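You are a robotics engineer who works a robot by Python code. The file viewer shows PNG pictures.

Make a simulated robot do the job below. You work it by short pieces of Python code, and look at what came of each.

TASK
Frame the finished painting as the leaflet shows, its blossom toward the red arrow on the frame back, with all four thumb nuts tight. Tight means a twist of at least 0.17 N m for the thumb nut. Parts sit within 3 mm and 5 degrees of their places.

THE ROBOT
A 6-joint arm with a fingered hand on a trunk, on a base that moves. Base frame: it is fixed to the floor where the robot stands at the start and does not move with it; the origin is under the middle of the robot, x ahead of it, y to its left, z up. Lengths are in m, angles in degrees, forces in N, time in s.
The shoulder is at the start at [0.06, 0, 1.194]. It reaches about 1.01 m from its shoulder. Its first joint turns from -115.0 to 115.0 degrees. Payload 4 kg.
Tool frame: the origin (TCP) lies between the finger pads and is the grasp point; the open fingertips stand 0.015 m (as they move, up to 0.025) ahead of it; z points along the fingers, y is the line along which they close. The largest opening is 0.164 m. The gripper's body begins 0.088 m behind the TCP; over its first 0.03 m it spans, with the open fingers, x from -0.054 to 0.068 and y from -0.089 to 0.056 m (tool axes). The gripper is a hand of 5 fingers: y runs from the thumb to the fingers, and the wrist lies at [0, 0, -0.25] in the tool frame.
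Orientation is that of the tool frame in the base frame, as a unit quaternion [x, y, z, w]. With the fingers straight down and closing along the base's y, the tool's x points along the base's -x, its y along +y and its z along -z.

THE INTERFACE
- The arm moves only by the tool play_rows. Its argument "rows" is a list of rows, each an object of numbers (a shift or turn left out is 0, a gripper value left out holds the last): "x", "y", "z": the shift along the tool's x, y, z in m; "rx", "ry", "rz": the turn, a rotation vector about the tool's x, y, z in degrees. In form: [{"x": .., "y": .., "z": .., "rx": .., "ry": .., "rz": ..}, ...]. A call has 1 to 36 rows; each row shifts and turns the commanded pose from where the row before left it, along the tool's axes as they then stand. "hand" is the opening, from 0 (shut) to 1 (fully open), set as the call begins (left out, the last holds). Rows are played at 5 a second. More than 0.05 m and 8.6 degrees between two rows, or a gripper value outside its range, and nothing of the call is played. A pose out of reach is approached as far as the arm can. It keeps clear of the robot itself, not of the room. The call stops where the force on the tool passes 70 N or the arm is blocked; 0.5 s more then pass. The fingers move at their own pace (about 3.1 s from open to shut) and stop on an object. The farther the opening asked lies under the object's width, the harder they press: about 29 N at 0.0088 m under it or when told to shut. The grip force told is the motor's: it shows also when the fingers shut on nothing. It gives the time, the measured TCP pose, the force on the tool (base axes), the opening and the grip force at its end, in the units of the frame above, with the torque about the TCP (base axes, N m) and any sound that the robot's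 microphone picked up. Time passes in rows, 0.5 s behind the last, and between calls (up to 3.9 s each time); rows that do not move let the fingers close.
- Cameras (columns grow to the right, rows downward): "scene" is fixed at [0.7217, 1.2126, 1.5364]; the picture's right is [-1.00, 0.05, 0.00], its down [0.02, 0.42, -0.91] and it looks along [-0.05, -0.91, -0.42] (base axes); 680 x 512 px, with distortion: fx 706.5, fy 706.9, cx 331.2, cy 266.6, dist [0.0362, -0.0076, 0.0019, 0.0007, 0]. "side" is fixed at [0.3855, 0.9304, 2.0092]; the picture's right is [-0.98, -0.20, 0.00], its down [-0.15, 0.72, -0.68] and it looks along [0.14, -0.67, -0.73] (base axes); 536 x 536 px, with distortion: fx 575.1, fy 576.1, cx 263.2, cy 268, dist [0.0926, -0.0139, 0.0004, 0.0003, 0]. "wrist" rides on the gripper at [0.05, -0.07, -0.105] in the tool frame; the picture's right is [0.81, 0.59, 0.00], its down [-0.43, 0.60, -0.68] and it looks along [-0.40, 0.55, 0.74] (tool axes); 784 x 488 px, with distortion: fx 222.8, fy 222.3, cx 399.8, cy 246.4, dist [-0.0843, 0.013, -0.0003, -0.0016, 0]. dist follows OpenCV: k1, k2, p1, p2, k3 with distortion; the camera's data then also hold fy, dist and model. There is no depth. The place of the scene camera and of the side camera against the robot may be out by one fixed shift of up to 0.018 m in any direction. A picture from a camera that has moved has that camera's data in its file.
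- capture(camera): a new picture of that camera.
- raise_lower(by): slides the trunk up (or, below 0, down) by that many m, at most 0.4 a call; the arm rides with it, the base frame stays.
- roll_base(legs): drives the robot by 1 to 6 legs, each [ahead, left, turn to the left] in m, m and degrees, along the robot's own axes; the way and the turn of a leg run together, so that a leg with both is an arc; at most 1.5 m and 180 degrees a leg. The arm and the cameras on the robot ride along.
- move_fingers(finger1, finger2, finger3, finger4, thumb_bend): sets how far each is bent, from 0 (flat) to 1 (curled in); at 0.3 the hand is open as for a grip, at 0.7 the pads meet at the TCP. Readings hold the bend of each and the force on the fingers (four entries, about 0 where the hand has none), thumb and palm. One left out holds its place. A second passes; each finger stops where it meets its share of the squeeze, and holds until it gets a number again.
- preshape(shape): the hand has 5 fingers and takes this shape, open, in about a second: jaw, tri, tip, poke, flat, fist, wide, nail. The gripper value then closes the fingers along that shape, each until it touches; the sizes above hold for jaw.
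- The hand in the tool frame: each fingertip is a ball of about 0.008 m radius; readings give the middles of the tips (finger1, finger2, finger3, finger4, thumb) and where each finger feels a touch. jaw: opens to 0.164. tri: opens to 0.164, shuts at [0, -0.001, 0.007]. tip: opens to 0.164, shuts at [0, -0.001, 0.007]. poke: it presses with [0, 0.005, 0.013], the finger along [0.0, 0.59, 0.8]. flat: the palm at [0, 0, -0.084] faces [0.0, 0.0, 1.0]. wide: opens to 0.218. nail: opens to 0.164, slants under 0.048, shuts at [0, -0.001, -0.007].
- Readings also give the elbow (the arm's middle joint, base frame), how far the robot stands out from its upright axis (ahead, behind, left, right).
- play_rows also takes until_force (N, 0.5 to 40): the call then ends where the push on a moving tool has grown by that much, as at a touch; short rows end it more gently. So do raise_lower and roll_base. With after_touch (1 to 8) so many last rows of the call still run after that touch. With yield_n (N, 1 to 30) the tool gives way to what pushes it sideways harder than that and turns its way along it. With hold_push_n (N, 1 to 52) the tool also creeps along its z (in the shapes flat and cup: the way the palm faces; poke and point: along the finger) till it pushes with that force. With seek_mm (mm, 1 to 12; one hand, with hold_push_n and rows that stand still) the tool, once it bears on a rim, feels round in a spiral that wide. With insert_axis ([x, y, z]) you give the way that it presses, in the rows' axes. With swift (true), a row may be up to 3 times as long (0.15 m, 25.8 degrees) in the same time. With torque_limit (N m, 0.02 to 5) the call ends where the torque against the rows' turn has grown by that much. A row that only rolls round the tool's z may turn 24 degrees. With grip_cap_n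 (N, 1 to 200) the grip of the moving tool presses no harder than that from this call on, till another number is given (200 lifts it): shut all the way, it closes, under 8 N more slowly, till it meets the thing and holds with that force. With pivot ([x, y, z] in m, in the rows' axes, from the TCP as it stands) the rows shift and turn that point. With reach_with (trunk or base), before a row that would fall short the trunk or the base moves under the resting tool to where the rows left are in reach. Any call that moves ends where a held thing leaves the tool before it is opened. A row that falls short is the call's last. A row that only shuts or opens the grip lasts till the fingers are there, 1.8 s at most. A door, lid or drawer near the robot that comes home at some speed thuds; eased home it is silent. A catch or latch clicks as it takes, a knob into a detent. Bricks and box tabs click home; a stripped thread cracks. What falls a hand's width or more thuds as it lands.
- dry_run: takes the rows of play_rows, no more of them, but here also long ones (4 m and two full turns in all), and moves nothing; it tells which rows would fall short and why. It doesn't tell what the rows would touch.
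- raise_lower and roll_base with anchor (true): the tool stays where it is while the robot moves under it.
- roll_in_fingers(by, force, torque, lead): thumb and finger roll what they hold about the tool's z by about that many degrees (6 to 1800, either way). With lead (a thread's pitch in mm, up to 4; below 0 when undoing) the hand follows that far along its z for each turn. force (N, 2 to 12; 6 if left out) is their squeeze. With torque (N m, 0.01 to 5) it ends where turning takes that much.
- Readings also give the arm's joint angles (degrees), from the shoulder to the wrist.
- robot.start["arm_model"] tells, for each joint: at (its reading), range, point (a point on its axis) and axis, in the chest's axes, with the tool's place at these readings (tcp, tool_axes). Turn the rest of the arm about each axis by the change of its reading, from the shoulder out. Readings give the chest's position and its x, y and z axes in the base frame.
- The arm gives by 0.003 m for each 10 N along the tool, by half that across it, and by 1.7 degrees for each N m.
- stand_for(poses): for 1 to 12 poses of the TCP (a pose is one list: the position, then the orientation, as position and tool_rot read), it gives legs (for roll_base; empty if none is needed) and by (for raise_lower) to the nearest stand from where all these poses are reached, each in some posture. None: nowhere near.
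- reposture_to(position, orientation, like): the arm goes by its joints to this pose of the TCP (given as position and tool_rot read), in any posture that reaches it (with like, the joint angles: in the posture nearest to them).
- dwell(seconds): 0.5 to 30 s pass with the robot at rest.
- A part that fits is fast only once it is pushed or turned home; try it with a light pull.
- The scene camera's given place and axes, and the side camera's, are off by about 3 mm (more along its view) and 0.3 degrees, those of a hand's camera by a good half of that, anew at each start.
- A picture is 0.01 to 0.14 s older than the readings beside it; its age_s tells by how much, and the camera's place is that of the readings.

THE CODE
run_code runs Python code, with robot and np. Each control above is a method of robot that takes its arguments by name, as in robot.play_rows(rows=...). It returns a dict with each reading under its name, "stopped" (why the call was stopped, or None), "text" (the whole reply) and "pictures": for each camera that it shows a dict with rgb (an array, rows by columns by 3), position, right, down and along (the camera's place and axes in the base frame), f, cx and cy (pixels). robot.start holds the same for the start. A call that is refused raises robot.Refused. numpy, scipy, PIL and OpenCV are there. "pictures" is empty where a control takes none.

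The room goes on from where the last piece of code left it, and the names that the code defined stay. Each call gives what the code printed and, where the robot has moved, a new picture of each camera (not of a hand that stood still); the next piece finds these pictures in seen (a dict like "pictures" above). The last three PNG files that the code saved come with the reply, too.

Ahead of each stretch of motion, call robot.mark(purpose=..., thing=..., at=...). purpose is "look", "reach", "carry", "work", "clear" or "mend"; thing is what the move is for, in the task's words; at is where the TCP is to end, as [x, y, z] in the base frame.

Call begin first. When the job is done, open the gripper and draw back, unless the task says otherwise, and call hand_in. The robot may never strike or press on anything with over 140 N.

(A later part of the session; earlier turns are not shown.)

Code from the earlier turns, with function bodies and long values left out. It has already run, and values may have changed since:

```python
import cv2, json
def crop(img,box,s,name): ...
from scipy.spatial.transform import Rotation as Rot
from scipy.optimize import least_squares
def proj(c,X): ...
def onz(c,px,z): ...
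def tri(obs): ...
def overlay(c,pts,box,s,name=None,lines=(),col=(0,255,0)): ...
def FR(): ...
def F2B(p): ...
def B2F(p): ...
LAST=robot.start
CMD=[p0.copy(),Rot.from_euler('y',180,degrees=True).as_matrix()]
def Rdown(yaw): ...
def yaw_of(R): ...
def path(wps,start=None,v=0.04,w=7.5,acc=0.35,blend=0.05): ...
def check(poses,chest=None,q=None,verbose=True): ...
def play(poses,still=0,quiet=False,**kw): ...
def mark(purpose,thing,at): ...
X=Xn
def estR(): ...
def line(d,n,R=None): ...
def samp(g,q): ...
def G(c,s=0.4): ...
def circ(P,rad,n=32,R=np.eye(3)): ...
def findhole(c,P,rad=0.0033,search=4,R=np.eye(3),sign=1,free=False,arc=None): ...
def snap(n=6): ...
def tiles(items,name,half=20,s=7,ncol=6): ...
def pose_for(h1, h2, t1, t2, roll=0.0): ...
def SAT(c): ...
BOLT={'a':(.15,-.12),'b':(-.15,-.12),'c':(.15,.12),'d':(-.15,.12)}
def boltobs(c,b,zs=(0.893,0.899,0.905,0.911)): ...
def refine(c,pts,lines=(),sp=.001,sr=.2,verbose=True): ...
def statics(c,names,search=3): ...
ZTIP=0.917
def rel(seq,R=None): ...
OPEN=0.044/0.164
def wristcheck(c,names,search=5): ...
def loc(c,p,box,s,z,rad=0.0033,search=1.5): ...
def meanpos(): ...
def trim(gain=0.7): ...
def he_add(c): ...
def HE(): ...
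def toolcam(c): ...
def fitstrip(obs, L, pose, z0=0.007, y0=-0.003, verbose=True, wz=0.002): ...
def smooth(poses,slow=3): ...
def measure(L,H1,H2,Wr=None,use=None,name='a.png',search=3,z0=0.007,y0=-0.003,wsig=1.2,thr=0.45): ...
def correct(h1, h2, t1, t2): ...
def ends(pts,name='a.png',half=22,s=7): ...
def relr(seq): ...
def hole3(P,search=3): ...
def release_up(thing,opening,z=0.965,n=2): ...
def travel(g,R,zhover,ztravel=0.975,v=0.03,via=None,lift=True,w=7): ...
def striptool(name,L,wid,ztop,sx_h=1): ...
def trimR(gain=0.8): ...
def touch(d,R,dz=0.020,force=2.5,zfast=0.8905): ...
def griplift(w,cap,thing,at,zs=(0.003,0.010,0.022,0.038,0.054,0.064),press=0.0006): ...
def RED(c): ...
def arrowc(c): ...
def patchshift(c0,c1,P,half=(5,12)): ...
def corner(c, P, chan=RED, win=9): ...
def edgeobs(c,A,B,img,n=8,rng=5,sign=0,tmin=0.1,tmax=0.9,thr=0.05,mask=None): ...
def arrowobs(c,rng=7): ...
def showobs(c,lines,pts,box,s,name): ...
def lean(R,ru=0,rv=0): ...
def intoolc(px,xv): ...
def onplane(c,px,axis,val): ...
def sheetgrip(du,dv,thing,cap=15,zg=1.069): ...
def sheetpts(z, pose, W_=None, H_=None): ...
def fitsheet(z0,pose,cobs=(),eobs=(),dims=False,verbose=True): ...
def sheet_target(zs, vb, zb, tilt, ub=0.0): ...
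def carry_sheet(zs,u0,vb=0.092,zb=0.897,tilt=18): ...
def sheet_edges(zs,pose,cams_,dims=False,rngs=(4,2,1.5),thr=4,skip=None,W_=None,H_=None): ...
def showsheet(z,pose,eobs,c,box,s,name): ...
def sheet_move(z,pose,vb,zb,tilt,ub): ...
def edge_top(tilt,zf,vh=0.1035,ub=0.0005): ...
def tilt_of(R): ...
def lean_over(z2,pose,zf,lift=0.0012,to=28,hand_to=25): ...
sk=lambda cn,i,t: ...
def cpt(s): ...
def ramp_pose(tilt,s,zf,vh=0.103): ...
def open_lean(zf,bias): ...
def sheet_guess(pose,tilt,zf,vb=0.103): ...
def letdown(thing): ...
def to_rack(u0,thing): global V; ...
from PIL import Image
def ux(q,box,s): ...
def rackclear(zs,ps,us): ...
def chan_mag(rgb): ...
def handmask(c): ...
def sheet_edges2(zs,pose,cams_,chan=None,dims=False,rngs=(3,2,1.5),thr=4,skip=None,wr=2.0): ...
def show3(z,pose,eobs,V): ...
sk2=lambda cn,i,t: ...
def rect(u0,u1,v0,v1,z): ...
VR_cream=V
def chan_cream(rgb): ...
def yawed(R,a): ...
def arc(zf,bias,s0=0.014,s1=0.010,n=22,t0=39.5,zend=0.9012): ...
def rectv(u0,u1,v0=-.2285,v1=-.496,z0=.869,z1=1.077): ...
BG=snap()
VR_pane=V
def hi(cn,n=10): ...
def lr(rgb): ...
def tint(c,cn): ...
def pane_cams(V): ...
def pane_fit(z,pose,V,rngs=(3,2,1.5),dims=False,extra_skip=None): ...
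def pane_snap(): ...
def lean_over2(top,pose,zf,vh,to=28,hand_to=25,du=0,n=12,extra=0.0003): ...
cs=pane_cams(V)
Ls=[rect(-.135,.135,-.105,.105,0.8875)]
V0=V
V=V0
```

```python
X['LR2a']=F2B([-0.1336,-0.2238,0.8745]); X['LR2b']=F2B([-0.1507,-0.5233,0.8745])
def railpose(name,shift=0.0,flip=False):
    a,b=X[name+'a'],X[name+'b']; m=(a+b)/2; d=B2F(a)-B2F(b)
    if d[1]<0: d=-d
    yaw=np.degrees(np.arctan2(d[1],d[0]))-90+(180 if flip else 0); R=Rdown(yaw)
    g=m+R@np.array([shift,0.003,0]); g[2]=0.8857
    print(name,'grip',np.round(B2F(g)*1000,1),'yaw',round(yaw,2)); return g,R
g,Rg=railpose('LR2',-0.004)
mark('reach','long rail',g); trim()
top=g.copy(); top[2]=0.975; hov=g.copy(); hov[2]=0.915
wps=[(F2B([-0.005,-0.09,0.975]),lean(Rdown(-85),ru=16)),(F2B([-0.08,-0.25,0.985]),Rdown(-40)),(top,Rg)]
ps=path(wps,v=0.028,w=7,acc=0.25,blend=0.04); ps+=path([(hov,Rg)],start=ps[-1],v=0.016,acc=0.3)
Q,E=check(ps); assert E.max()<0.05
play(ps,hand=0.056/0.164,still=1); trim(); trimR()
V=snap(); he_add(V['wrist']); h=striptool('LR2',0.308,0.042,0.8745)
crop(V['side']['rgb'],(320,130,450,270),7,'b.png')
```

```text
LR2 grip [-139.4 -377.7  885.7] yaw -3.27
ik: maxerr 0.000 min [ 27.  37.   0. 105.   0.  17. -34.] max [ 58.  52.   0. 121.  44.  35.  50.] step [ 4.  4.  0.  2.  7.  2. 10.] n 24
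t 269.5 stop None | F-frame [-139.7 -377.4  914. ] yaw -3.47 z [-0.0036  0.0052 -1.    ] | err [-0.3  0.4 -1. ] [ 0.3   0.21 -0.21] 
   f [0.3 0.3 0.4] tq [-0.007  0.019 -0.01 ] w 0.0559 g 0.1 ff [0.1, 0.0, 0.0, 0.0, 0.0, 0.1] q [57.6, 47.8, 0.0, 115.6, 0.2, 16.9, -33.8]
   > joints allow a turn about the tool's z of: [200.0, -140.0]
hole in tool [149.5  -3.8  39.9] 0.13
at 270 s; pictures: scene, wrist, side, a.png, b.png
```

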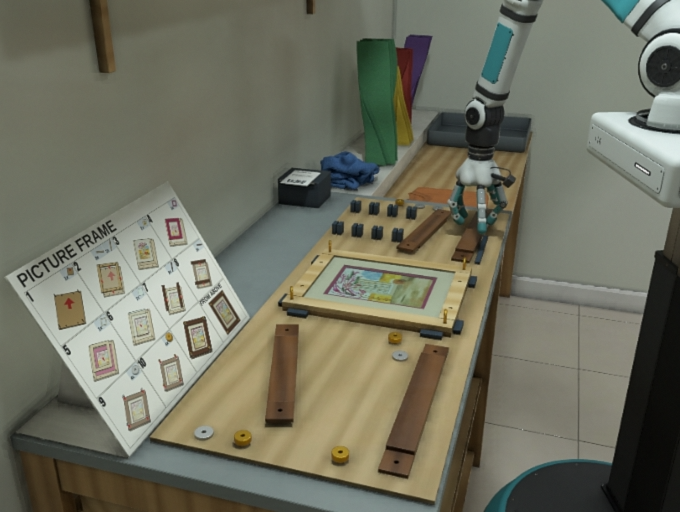

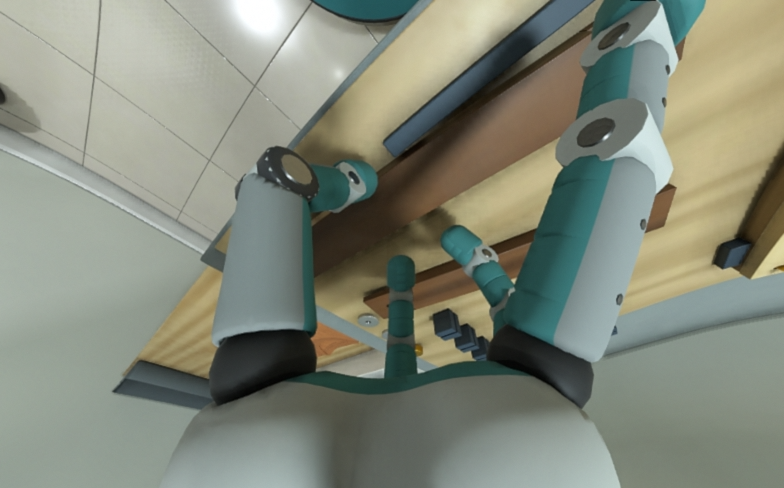

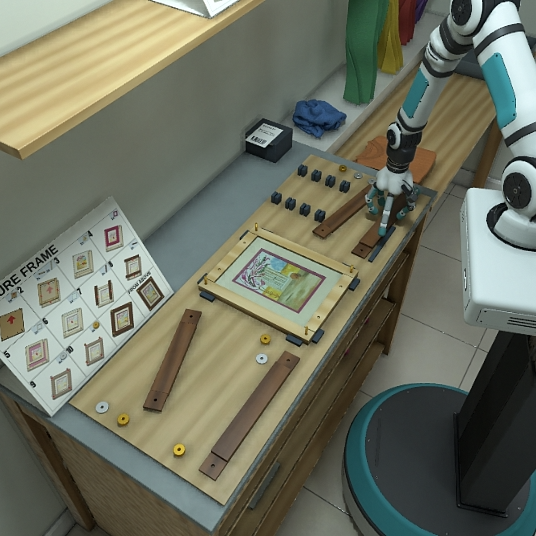

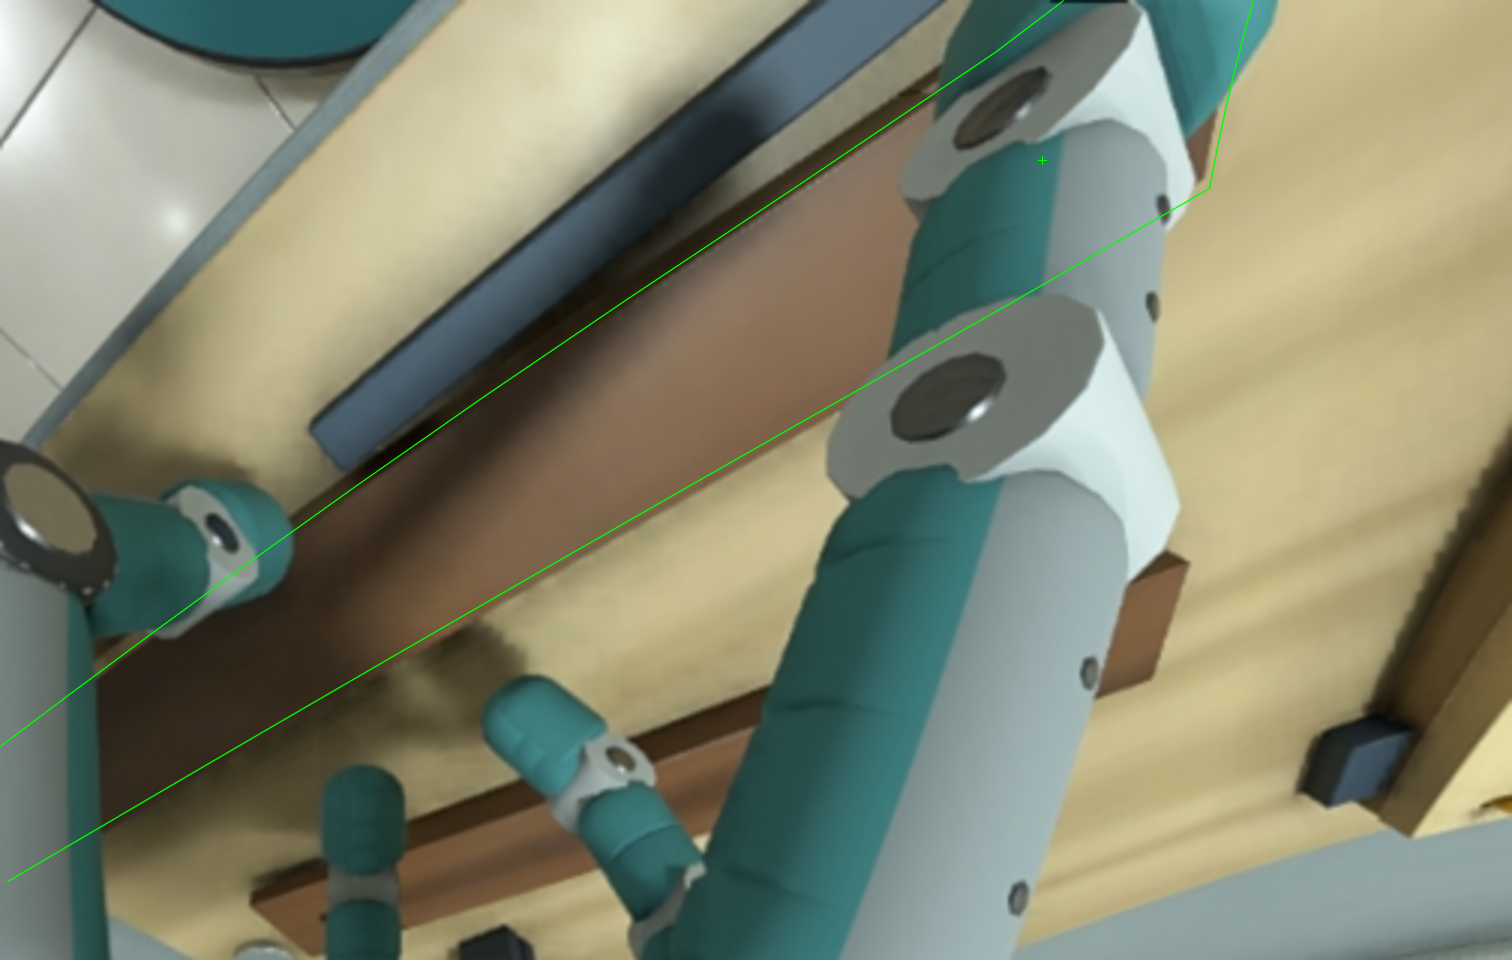

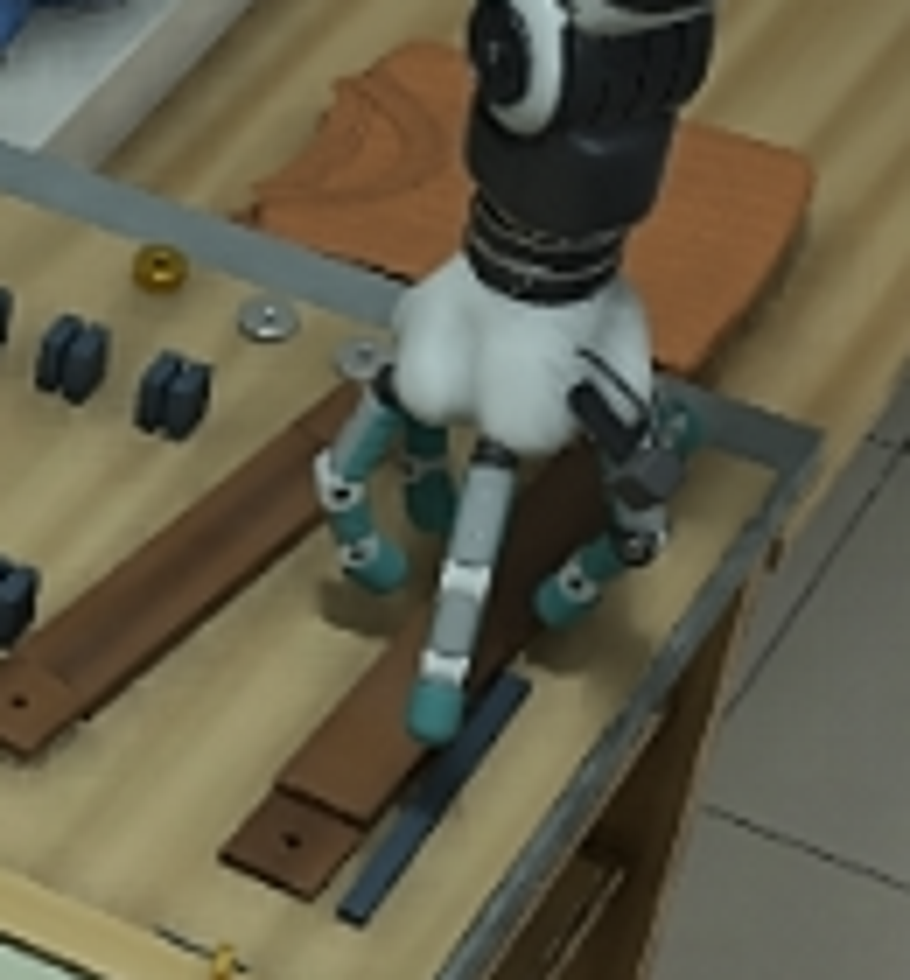

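```python
def railcheck(L,x0=0.0,ztop=0.881,name='a.png'):
    Tc=toolcam(V['wrist']); zt=meanpos()[2]-ztop; w=0.021; e=L/2-w
    Ls=[[[x+x0,y,zt] for x,y in [(-e,-0.003-w),(e,-0.003-w),(e,-0.003+w),(-e,-0.003+w),(-e,-0.003-w)]]]
    for t in LAST['fingertips'][1:3]+LAST['fingertips'][4:]:
        Ls.append([[t[0]+0.009*np.cos(a),t[1]+0.009*np.sin(a),zt+0.003] for a in np.linspace(0,2*np.pi,17)])
    overlay(Tc,[],(280,0,784,320),3,name,lines=Ls); print(LAST['fingertips']); return Tc,zt
Tc,zt=railcheck(0.3,0.004)
for q in [(920,92),(300,520),(838,412),(110,828)]: print(np.round(onz(Tc,ux(q,(280,0),3),zt)*1000,1))
```

```text
[[0.1128, -0.0361, -0.0108], [0.0207, 0.0286, 0.0058], [-0.0204, 0.0294, 0.0057], [-0.1078, -0.0357, -0.006], [0.0002, -0.0355, 0.0057]]
[128.3 -27.5  33.4]
[  3.8 -26.9  33.4]
[105.9  16.3  33.4]
[-110.3   16.4   33.4]
at 270 s; pictures: a.png
```

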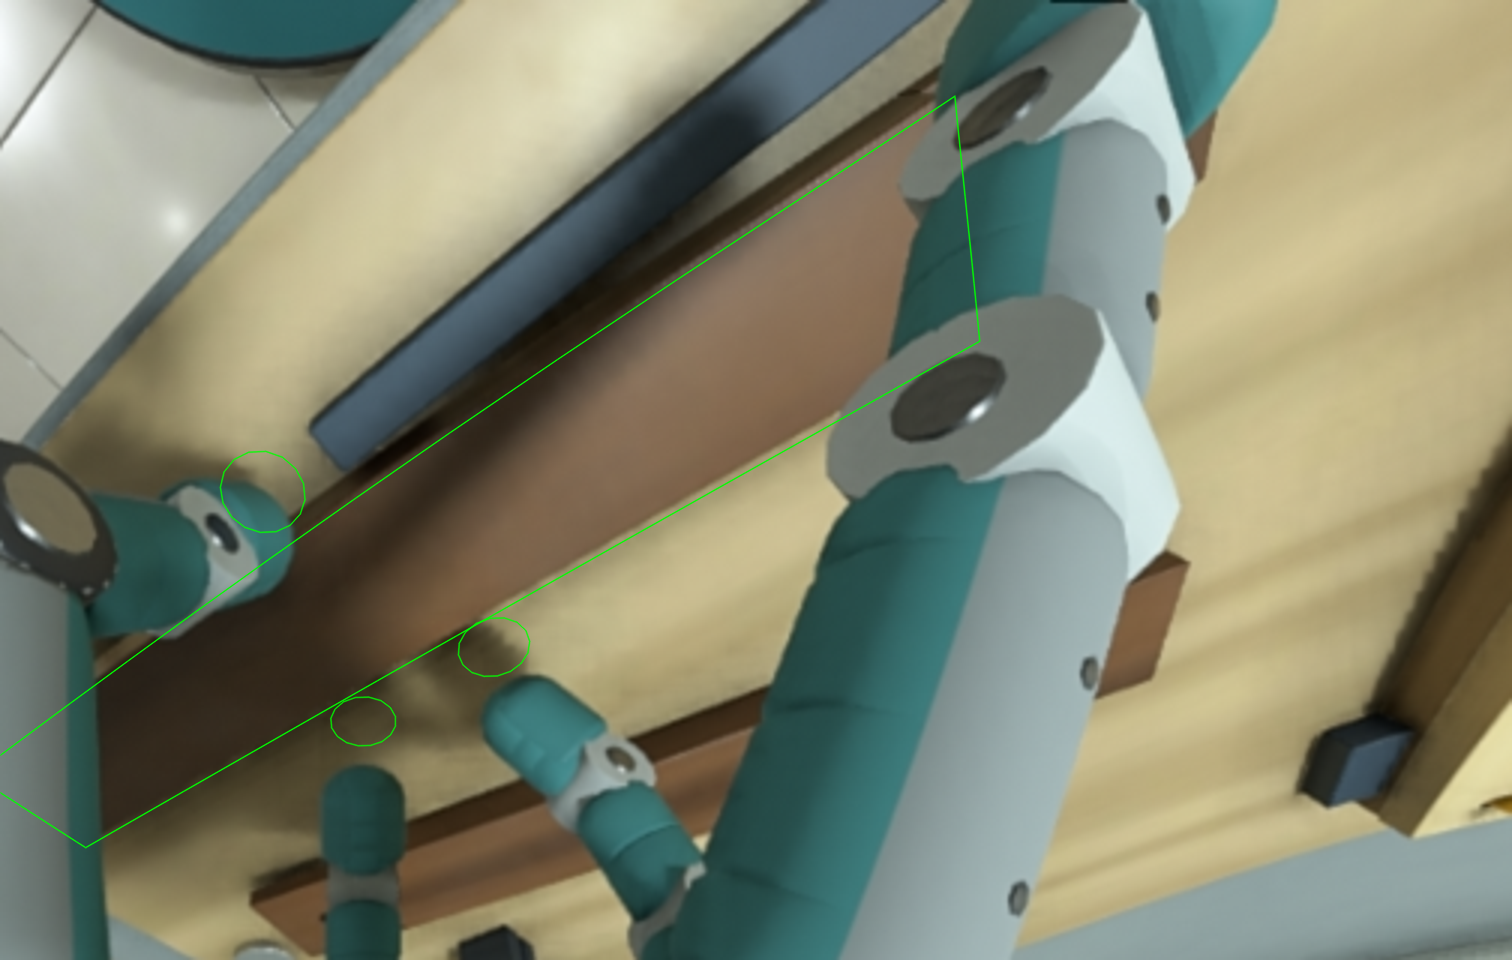

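```python
def raildown(d,R,zg=0.8855,opening=0.060):
    p=CMD[0]+FR()@np.array([d[0],d[1],0])/1000; z0=meanpos()[2]; dz=z0-zg+0.0005; c=CMD[0].copy()
    ps=[(c+(p-c)*min(1,f*3)-np.array([0,0,dz*f]),R) for f in (0.1,0.28,0.48,0.66,0.8,0.92,1.0)]
    kw=dict(hand=opening/0.164) if opening else {}
    return play(ps,until_force=3,**kw)
r=raildown((-1.8,0),Rg)
if not r['stopped']:
    r=griplift(0.042,16,'long rail',F2B([0,-0.123,0.904]),press=0)
    V=snap(); 
    crop(V['side']['rgb'],(320,130,450,270),7,'b.png')
    h1,h2=measure(0.3,np.array([0.154,-0.003,0.011]),np.array([-0.146,-0.003,0.011]),z0=0.011)
```

```text
t 271.5 stop None | F-frame [-142.1 -378.6  885.6] yaw -3.48 z [-0.0019 -0.006  -1.    ] | err [-0.3 -1.2  0.4] [-0.34  0.11 -0.21] 
   f [0.2 0.1 0. ] tq [ 0.006  0.013 -0.01 ] w 0.0607 g 0.1 ff [0.0, 0.0, 0.0, 0.1, 0.0, 0.0] q [57.6, 52.1, 0.0, 113.9, -1.0, 13.8, -32.6]
   > joints allow a turn about the tool's z of: [200.0, -140.0]
t 274.6 stop None | F-frame [-140.9 -378.1  950.1] yaw -3.48 z [-0.0019 -0.006  -1.    ] | err [ 0.9 -0.8  0.9] [-0.34  0.11 -0.21] 
   f [-0.2  0.9 -0.7] tq [-0.002 -0.022 -0.02 ] w 0.0452 g 15.5 ff [1.3, 9.3, 7.7, 1.2, 14.7, 0.0] q [57.6, 42.2, 0.0, 118.2, -0.7, 19.4, -32.9]
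   > touch: [[0.0886, -0.023, 0.0022], [0.0159, 0.0176, 0.0064], [-0.0168, 0.0182, 0.0059], [-0.0929, -0.0245, 0.0027], [0.0002, -0.0242, 0.006]]
   > joints allow a turn about the tool's z of: [200.0, -140.0]
[[0.0894, -0.0306, 0.0041], [0.0163, 0.0242, 0.0066], [-0.0161, 0.0244, 0.0051], [-0.0932, -0.0311, 0.0033], [-0.0005, -0.0287, 0.0053]]
holes F [-133.5 -224.2  941.1] [-158.4 -523.   952.2] tool [154.1  -1.9   8.1] [-145.6   -8.7   -1.2] res [ 0.1  0.1 -0.   0.1 -0.1  0.1]
at 275 s; pictures: scene, wrist, side, b.png, a.png
```

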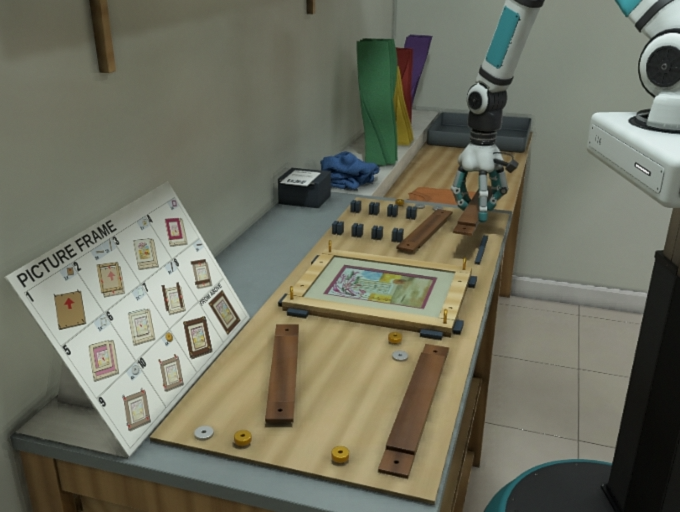

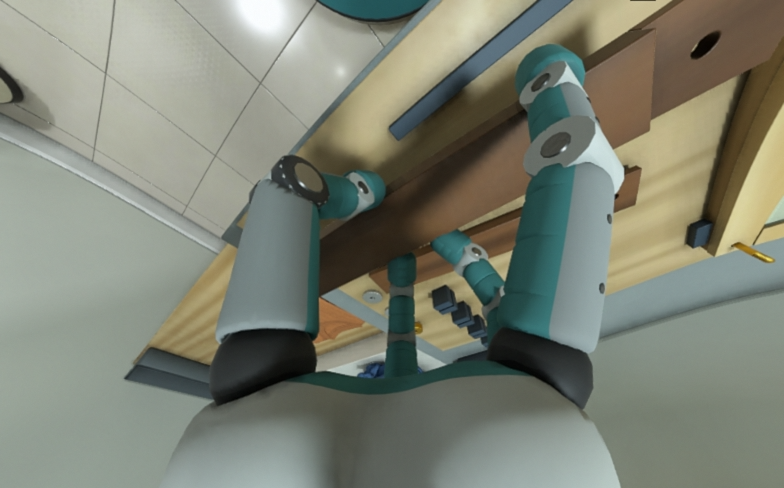

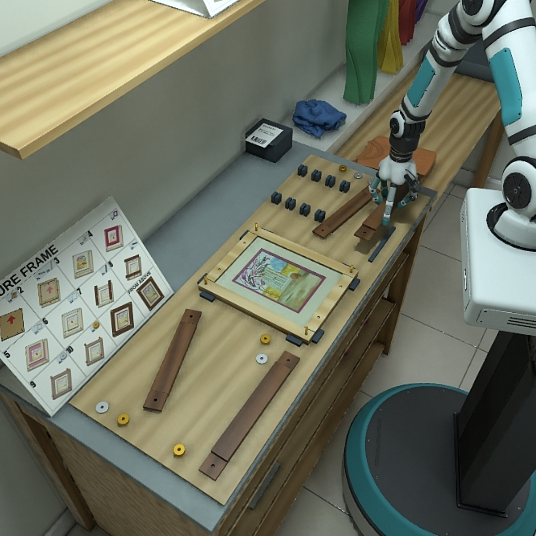

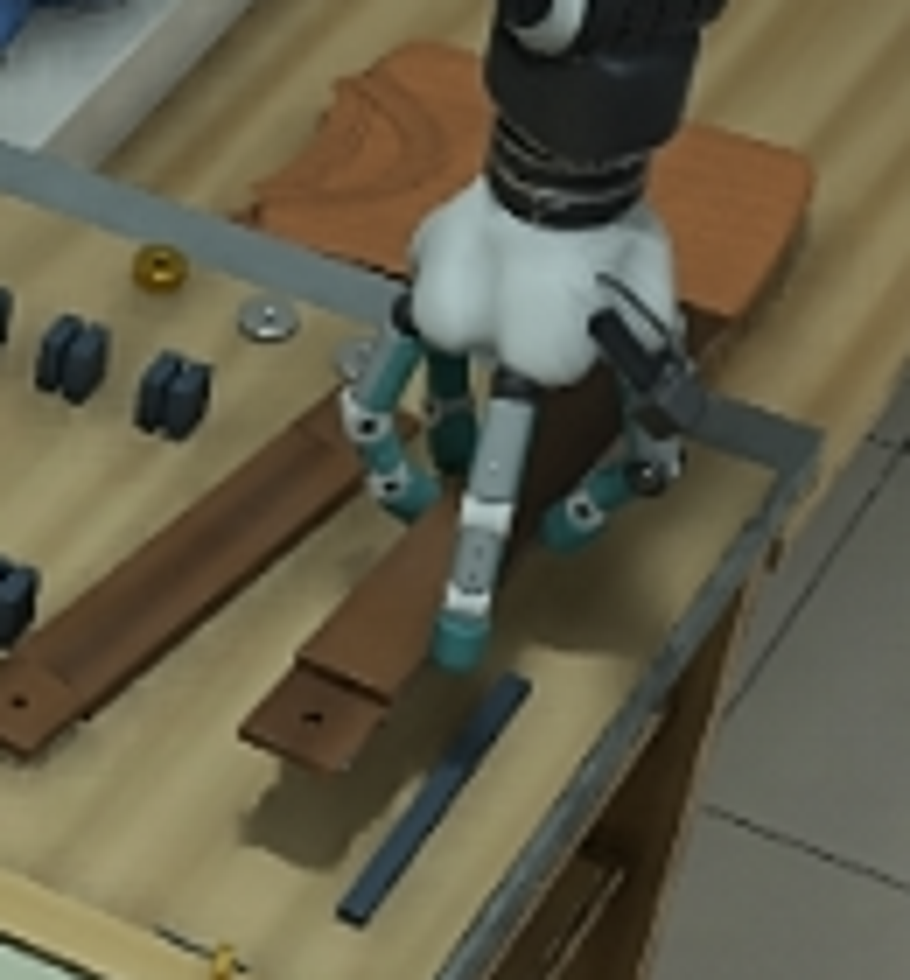

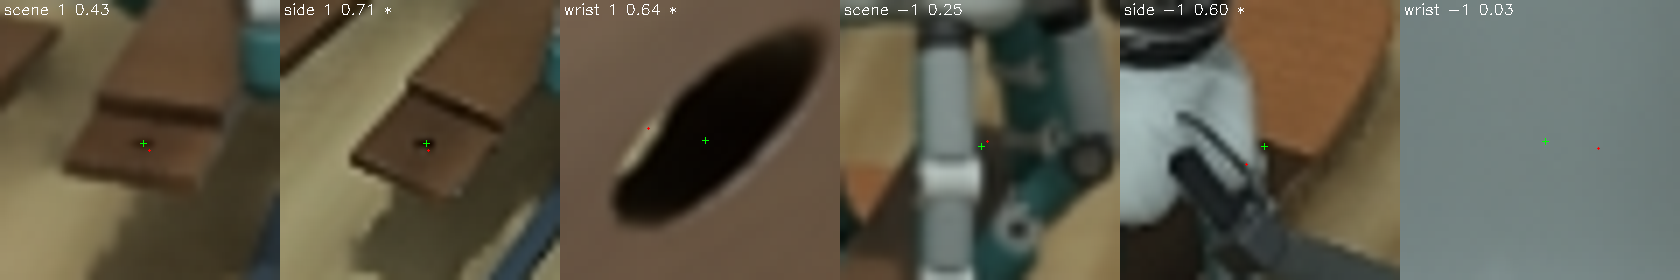

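```python
H1=np.array([0.1541,-0.002,0.0083]); H2=np.array([-0.1459,-0.0044,0.0087])
def bolt(b,z): return F2B([*BOLT[b],z])
def carry_rail(H1,H2,b1,b2,zh,zt=0.968,via=None):
    pt,Rt=pose_for(H1,H2,bolt(b1,zh),bolt(b2,zh)); up=pt.copy(); up[2]=zt; trim()
    st=CMD[0].copy()+0.15*(up-CMD[0]); st[2]=zt
    Rs=CMD[1]@Rot.from_rotvec(0.12*Rot.from_matrix(CMD[1].T@Rt).as_rotvec()).as_matrix()
    ps=path([(st,Rs)]+(via or [])+[(up,Rt)],v=0.026,w=6.5,acc=0.22,blend=0.03); ps+=path([(pt,Rt)],start=ps[-1],v=0.01,acc=0.35)
    Q,E=check(ps); assert E.max()<0.05; print('yaw',yaw_of(Rt)); return ps
ps=carry_rail(H1,H2,'a','b',ZTIP+0.0115)
play(ps,still=1); trim(); trimR()
V=snap(); h1,h2=measure(0.3,H1,H2,z0=0.0085)
crop(V['side']['rgb'],(220,190,380,310),7,'b.png')
```

```text
ik: maxerr 0.000 min [ 22.  39.   0. 108.  -0.  20. -32.] max [ 57.  48.   0. 120.  -0.  27.  88.] step [3. 1. 0. 1. 0. 1. 9.] n 23
yaw -89.54164394938354
t 280.2 stop None | F-frame [  -5.3 -122.5  937.1] yaw -89.38 z [ 0.0011 -0.0059 -1.    ] | err [-1.2  0.8  0.1] [-0.34 -0.14  0.16] 
   f [-0.6  0.4 -0.9] tq [-0.027 -0.042  0.   ] w 0.0445 g 16.7 ff [1.8, 11.1, 8.8, 1.6, 16.6, 0.0] q [21.6, 47.6, 0.0, 108.8, -0.8, 23.4, 89.0]
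   > touch: [[0.089, -0.0241, 0.002], [0.0163, 0.0179, 0.0062], [-0.0167, 0.0174, 0.0058], [-0.0905, -0.0248, 0.0027], [-0.0001, -0.0237, 0.0063]]
   > joints allow a turn about the tool's z of: [80.0, -260.0]
holes F [ 147.7 -115.9  929.4] [-152.2 -120.2  924. ] tool [153.   -5.    7.8] [-146.9   -3.9   12.9] res [ 0.2 -2.7 -0.9 -1.2  0.4  0.1 -0.5 -0.4]
at 280 s; pictures: scene, wrist, side, a.png, b.png
```

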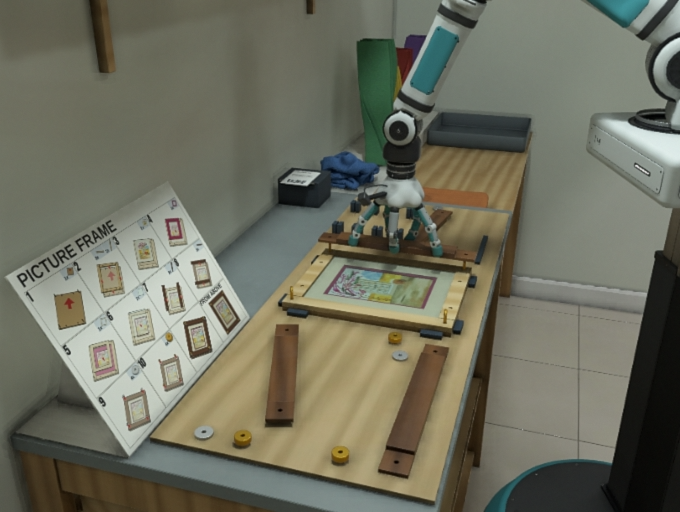

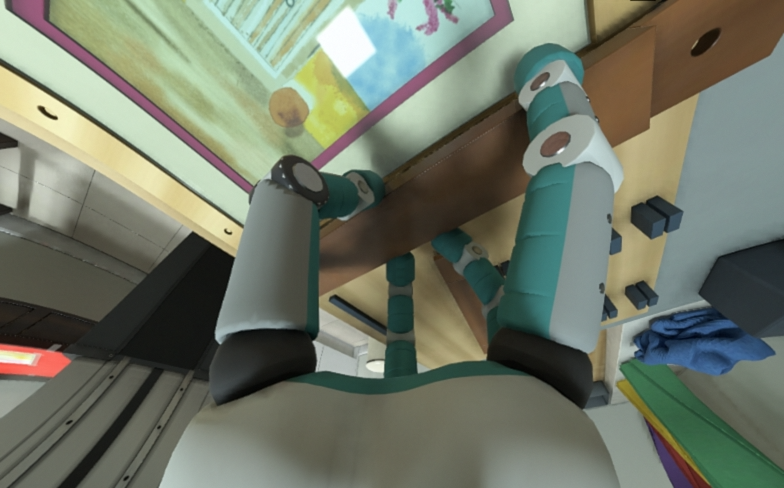

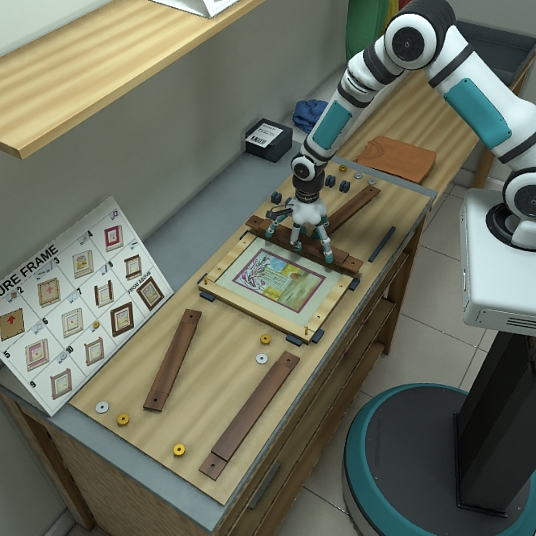

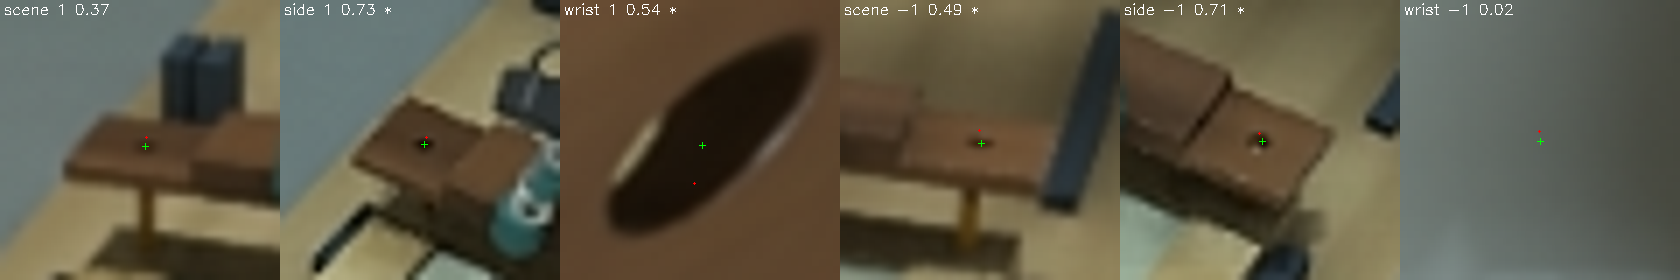

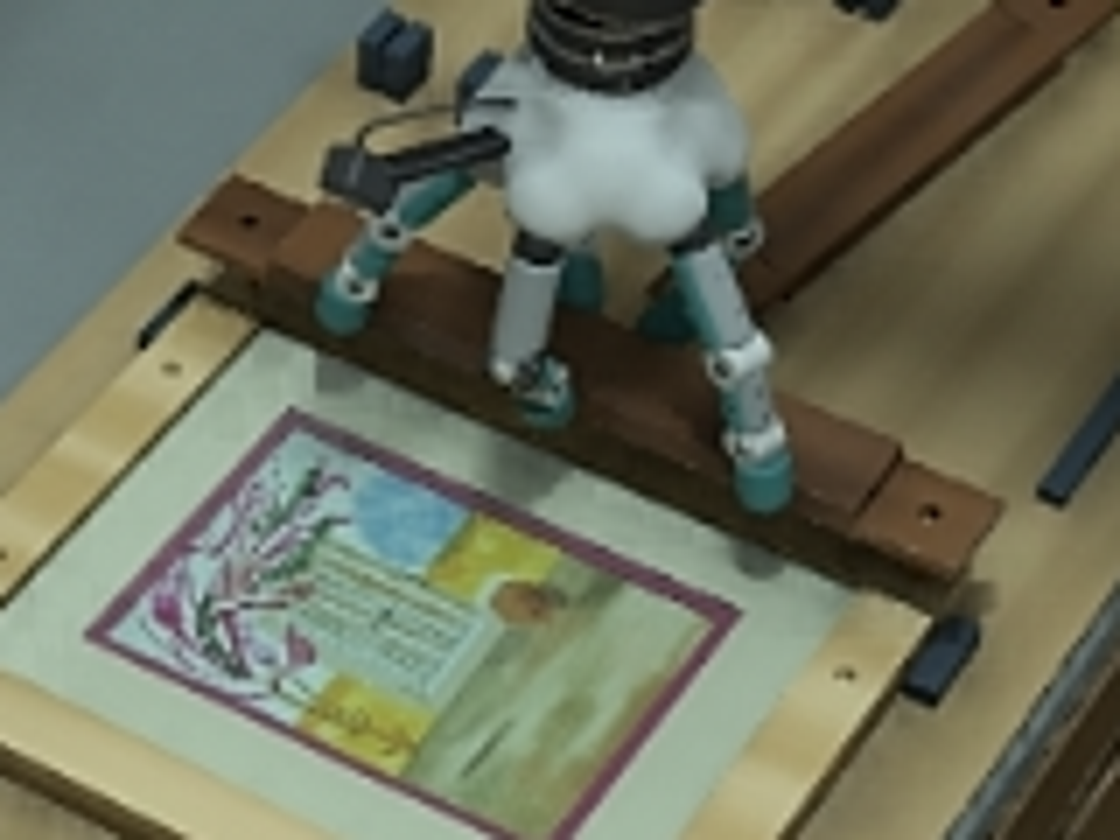

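```python
RW,RT_,RL=0.042,0.012,0.006
def rail_pts(z,pose,P):
    R=Rot.from_rotvec(z[3:6]).as_matrix(); return pose[0]+(z[:3]+np.atleast_2d(P)@R.T)@pose[1].T
def rail_lines(L,long=True,w=0.021,t=0.012,l=0.006):
    a=L/2-w; e=L/2+w
    if long:
        Ls=[[(-a,-w,0),(a,-w,0),(a,w,0),(-a,w,0),(-a,-w,0)]]
        for s in (1,-1): Ls.append([(s*a,-w,l),(s*e,-w,l),(s*e,w,l),(s*a,w,l)])
        Ls.append([(-e,-w,t),(e,-w,t)])
    else:
        Ls=[[(-e,-w,0),(e,-w,0),(e,w,0),(-e,w,0),(-e,-w,0)],[(-e,-w,l),(-a,-w,l),(-a,-w,t),(a,-w,t),(a,-w,l),(e,-w,l)]]
    zh=l if long else 0
    for s in (1,-1): Ls.append([(s*L/2+0.0035*np.cos(q),0.0035*np.sin(q),zh) for q in np.linspace(0,2*np.pi,17)])
    return [np.array(x) for x in Ls]
def showrail(z,pose,c,box,s,name,L=0.3,long=True,extra=(),eobs=()):
    im=overlay(c,[],box,s,lines=[rail_pts(z,pose,x) for x in rail_lines(L,long)]+list(extra))
    for e in eobs:
        if e[0] is c: q=(e[2]-np.array(box[:2])+.5)*s-.5; cv2.circle(im,(int(round(q[0])),int(round(q[1]))),2,(255,0,0),-1)
    Image.fromarray(im).save(name)
pose=(meanpos(),estR())
zr=np.array([0.0035,-0.0031,0.0026,0,np.radians(0.2),np.radians(0.2)])
V['scene']=hi('scene',6); V['side']=hi('side',6)
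BL=[[bolt(b,0.8875),bolt(b,ZTIP)] for b in 'abcd']
Tc=toolcam(V['wrist']); ID=(np.zeros(3),np.eye(3))
showrail(zr,ID,Tc,(300,0,784,310),3,'a.png')
showrail(zr,pose,V['scene'],(310,220,485,285),8,'b.png',extra=BL); showrail(zr,pose,V['side'],(235,205,375,290),10,'c.png',extra=BL)
```

```text
at 280 s; pictures: a.png, b.png, c.png
```

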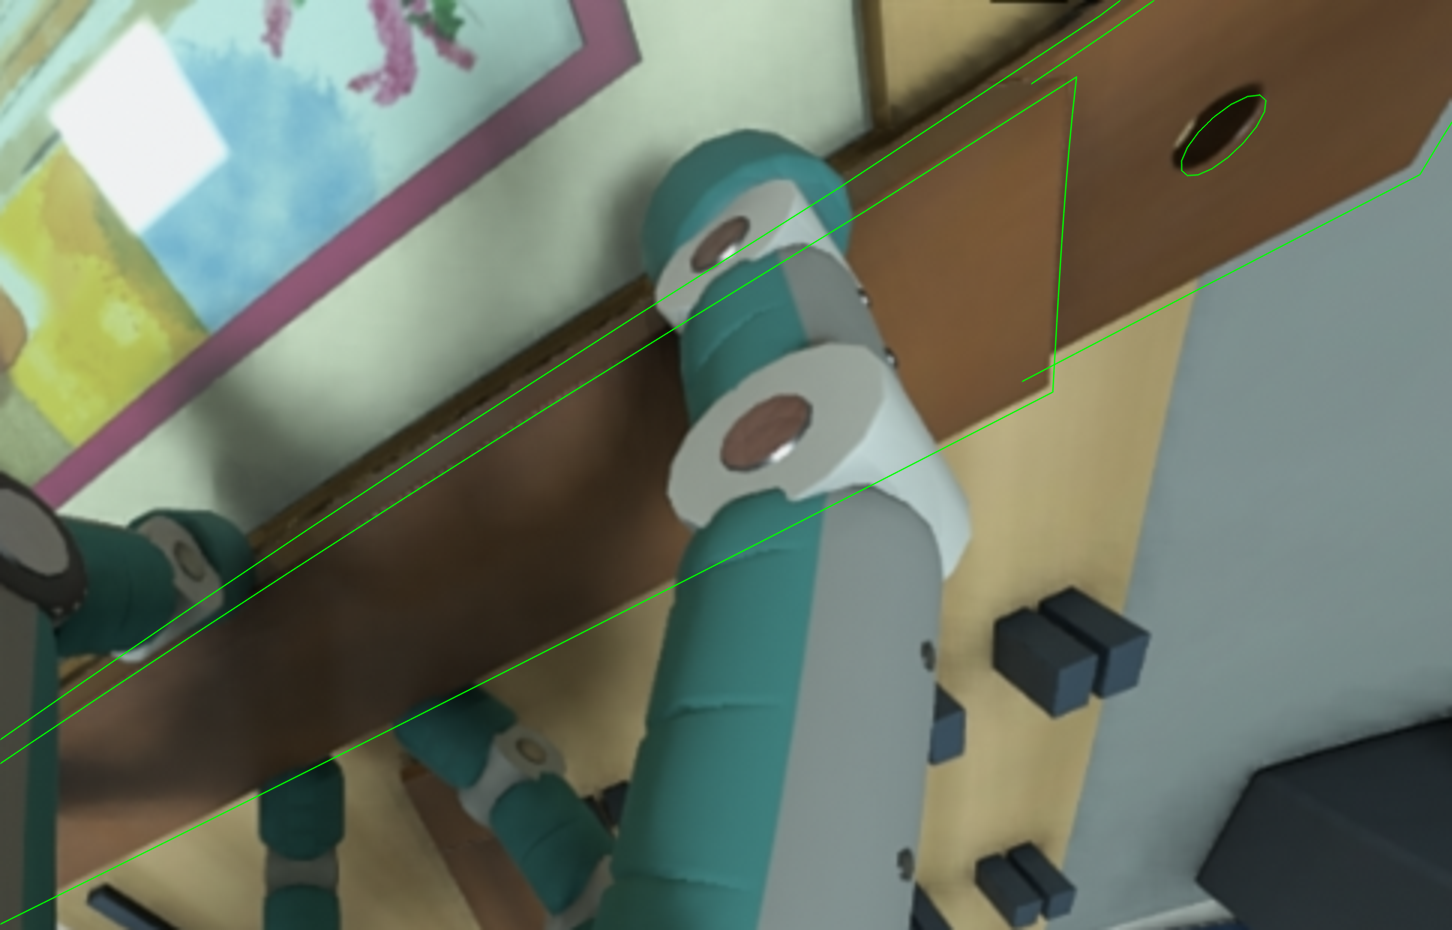

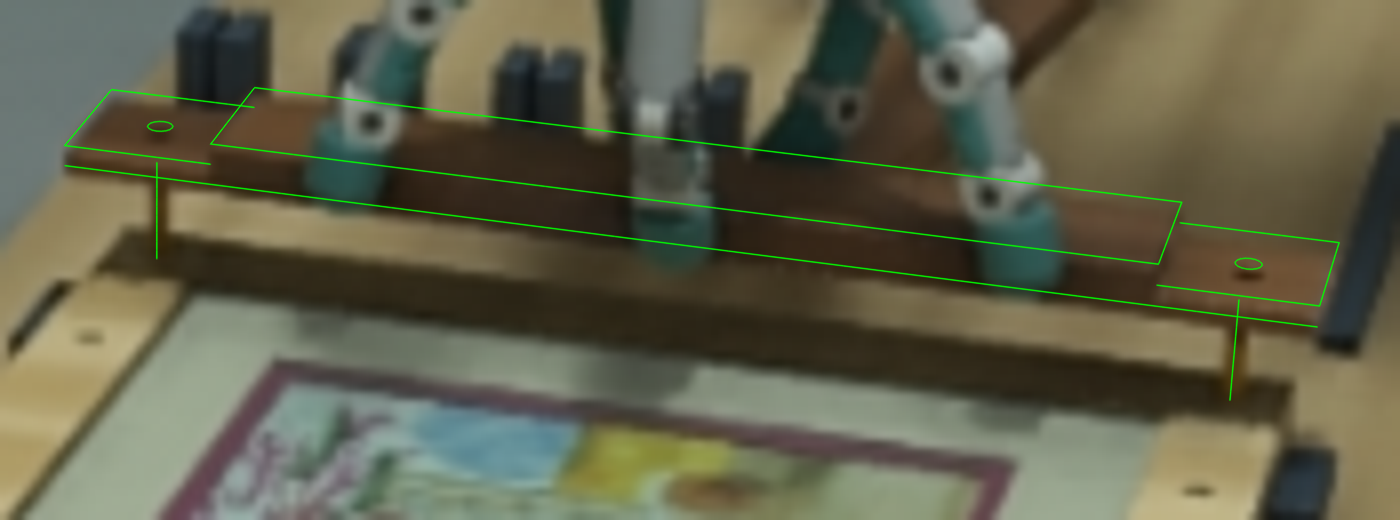

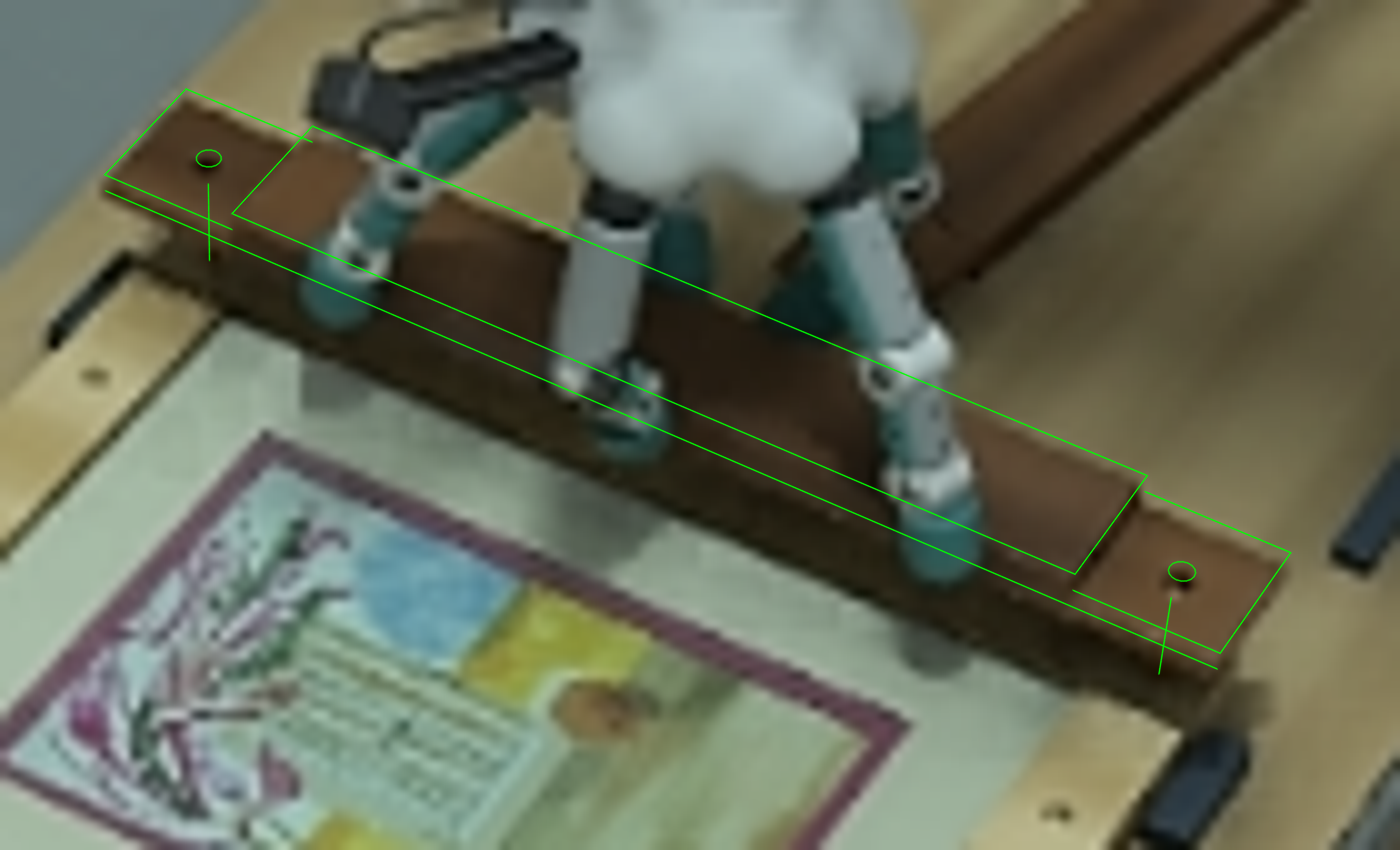

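```python
def GRAY(c): return np.ascontiguousarray(c['rgb'].astype(np.float32))
def rail_fit(zr,pose,V,L=0.3,long=True,segs=None,off0=(0,0,-0.002),dims=True,holes=True,verbose=True,rngs=(2.5,1.5),wr=True):
    # zr: in-hand pose; off: shift of the true hand against the reading; dims: half width, thickness, lap
    Tc=toolcam(V['wrist']); x=np.concatenate([zr[:6],off0,[0.021,0.012,0.006]])
    def model(x):
        w,t,l=x[9:12]; a=L/2-0.021; e=L/2+w
        if long:
            return dict(ft=[(-a,w,0),(a,w,0)],nt=[(-a,-w,0),(a,-w,0)],nb=[(-e,-w,t),(e,-w,t)],fl1=[(a+.008,w,l),(e,w,l)],fl2=[(-a-.008,w,l),(-e,w,l)],
                        e1=[(e,-w,l),(e,w,l)],e2=[(-e,-w,l),(-e,w,l)],st1=[(a,-w,0),(a,w,0)],h1=[(L/2,0,l)],h2=[(-L/2,0,l)])
        return dict(ft=[(-e,w,0),(e,w,0)],nt=[(-e,-w,0),(e,-w,0)],nb=[(-a,-w,t),(a,-w,t)],e1=[(e,-w,0),(e,w,0)],e2=[(-e,-w,0),(-e,w,0)],h1=[(L/2,0,0)],h2=[(-L/2,0,0)])
    def P3(x,cn,P):
        return rail_pts(x,ID,P) if cn=='wrist' else rail_pts(x,(pose[0]+FR()@x[6:9],pose[1]),P)
    C={'scene':V['scene'],'side':V['side'],'wrist':Tc}; IM={k:GRAY(C[k]) for k in C}
    for rng in rngs:
        M=model(x); eo=[]; ho=[]
        for cn,k,ts in segs:
            A,B=P3(x,cn,M[k])
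            for t in ts:
                o=edgeobs(C[cn],A,B,IM[cn],n=1,rng=rng*(2.5 if cn=='wrist' else 1),tmin=t,tmax=t,thr=3)
                if o: eo.append((C[cn],cn,o[0][1],o[0][2],k,t))
        if holes:
            for cn,k in holes:
                P=P3(x,cn,M[k])[0]; q,s_,_=findhole(C[cn],P,rad=0.0035,search=2 if cn!='wrist' else 5); ho.append((cn,k,q))
        def f(x):
            M=model(x); r=[(x[:3]-zr[:3])/0.004,(x[3:6]-zr[3:6])/np.radians([1.5,1,1]),(x[6:9]-off0)/[.001,.001,.0015],(x[9:12]-[0.021,0.012,0.006])/(0.0005 if dims else 1e-5)]
            for c,cn,q,n,k,t in eo:
                A,B=P3(x,cn,M[k]); r.append([(proj(c,A+(B-A)*t)-q)@n/(0.8 if cn=='wrist' else 0.3)])
            for cn,k,q in ho: r.append((proj(C[cn],P3(x,cn,M[k])[0])-q)/(0.8 if cn=='wrist' else 0.2))
            return np.concatenate(r)
        s=least_squares(f,x,x_scale=1e-3,loss='soft_l1'); x=s.x
    M=model(x); h1=P3(x,'side',M['h1'])[0]; h2=P3(x,'side',M['h2'])[0]
    if verbose:
        print('in hand',np.round(x[:3]*1000,1),np.round(np.degrees(x[3:6]),2),'off',np.round(x[6:9]*1000,1),'dims',np.round(x[9:]*1000,1),'rms',np.sqrt(np.mean(s.fun[12:]**2)).round(2),'holes res',np.round(s.fun[len(s.fun)-2*len(ho):],1))
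        print('holes',np.round(B2F(h1)*1000,1),np.round(B2F(h2)*1000,1))
    return x,h1,h2,eo,Tc
ln=np.linspace
SEG=[('scene','ft',list(ln(.02,.16,4))+list(ln(.33,.4,2))+list(ln(.7,.75,2))+list(ln(.9,.98,2))),('scene','nb',list(ln(.02,.17,5))+list(ln(.3,.45,4))+list(ln(.57,.72,4))+list(ln(.83,.98,5))),
     ('scene','fl1',ln(.1,.9,3)),('scene','fl2',ln(.1,.9,3)),('scene','e1',ln(.2,.8,3)),
     ('side','ft',list(ln(.02,.2,5))+list(ln(.48,.52,2))+list(ln(.72,.84,4))),('side','fl1',ln(.3,.9,3)),('side','fl2',ln(.1,.9,3)),('side','e2',ln(.2,.8,4)),
     ('wrist','ft',list(ln(.05,.25,5))+list(ln(.66,.76,4))+list(ln(.95,.99,2))),('wrist','fl1',ln(.05,.95,8)),('wrist','nt',ln(.93,.99,3)),('wrist','nt',ln(.55,.8,5)),('wrist','st1',ln(.1,.9,5))]
HOL=[('side','h1'),('side','h2'),('scene','h1'),('scene','h2'),('wrist','h1')]
x,h1,h2,eo,Tc=rail_fit(zr,pose,V,segs=SEG,holes=HOL)
def showrail3(x,pose,V,eo,Tc,bs,bd,L=0.3,long=True,ss=8,sd=10):
    p2=(pose[0]+FR()@x[6:9],pose[1])
    showrail(x,ID,Tc,(300,0,784,310),3,'a.png',L,long,eobs=eo)
    showrail(x,p2,V['scene'],bs,ss,'b.png',L,long,extra=BL,eobs=eo); showrail(x,p2,V['side'],bd,sd,'c.png',L,long,extra=BL,eobs=eo)
showrail3(x,pose,V,eo,Tc,(310,220,485,285),(235,205,375,290))
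```

```text
in hand [ 2.8 -3.8  3.2] [ 0.57  0.55 -0.05] off [-0.2  0.5 -1.1] dims [20.9 13.   6.7] rms 0.81 holes res [ 0.5  0.6 -0.4  0.4  1.6 -0.8  1.   0.4 -0.8 -0. ]
holes [ 147.5 -116.   927.4] [-152.5 -119.7  924.1]
at 280 s; pictures: a.png, b.png, c.png
```

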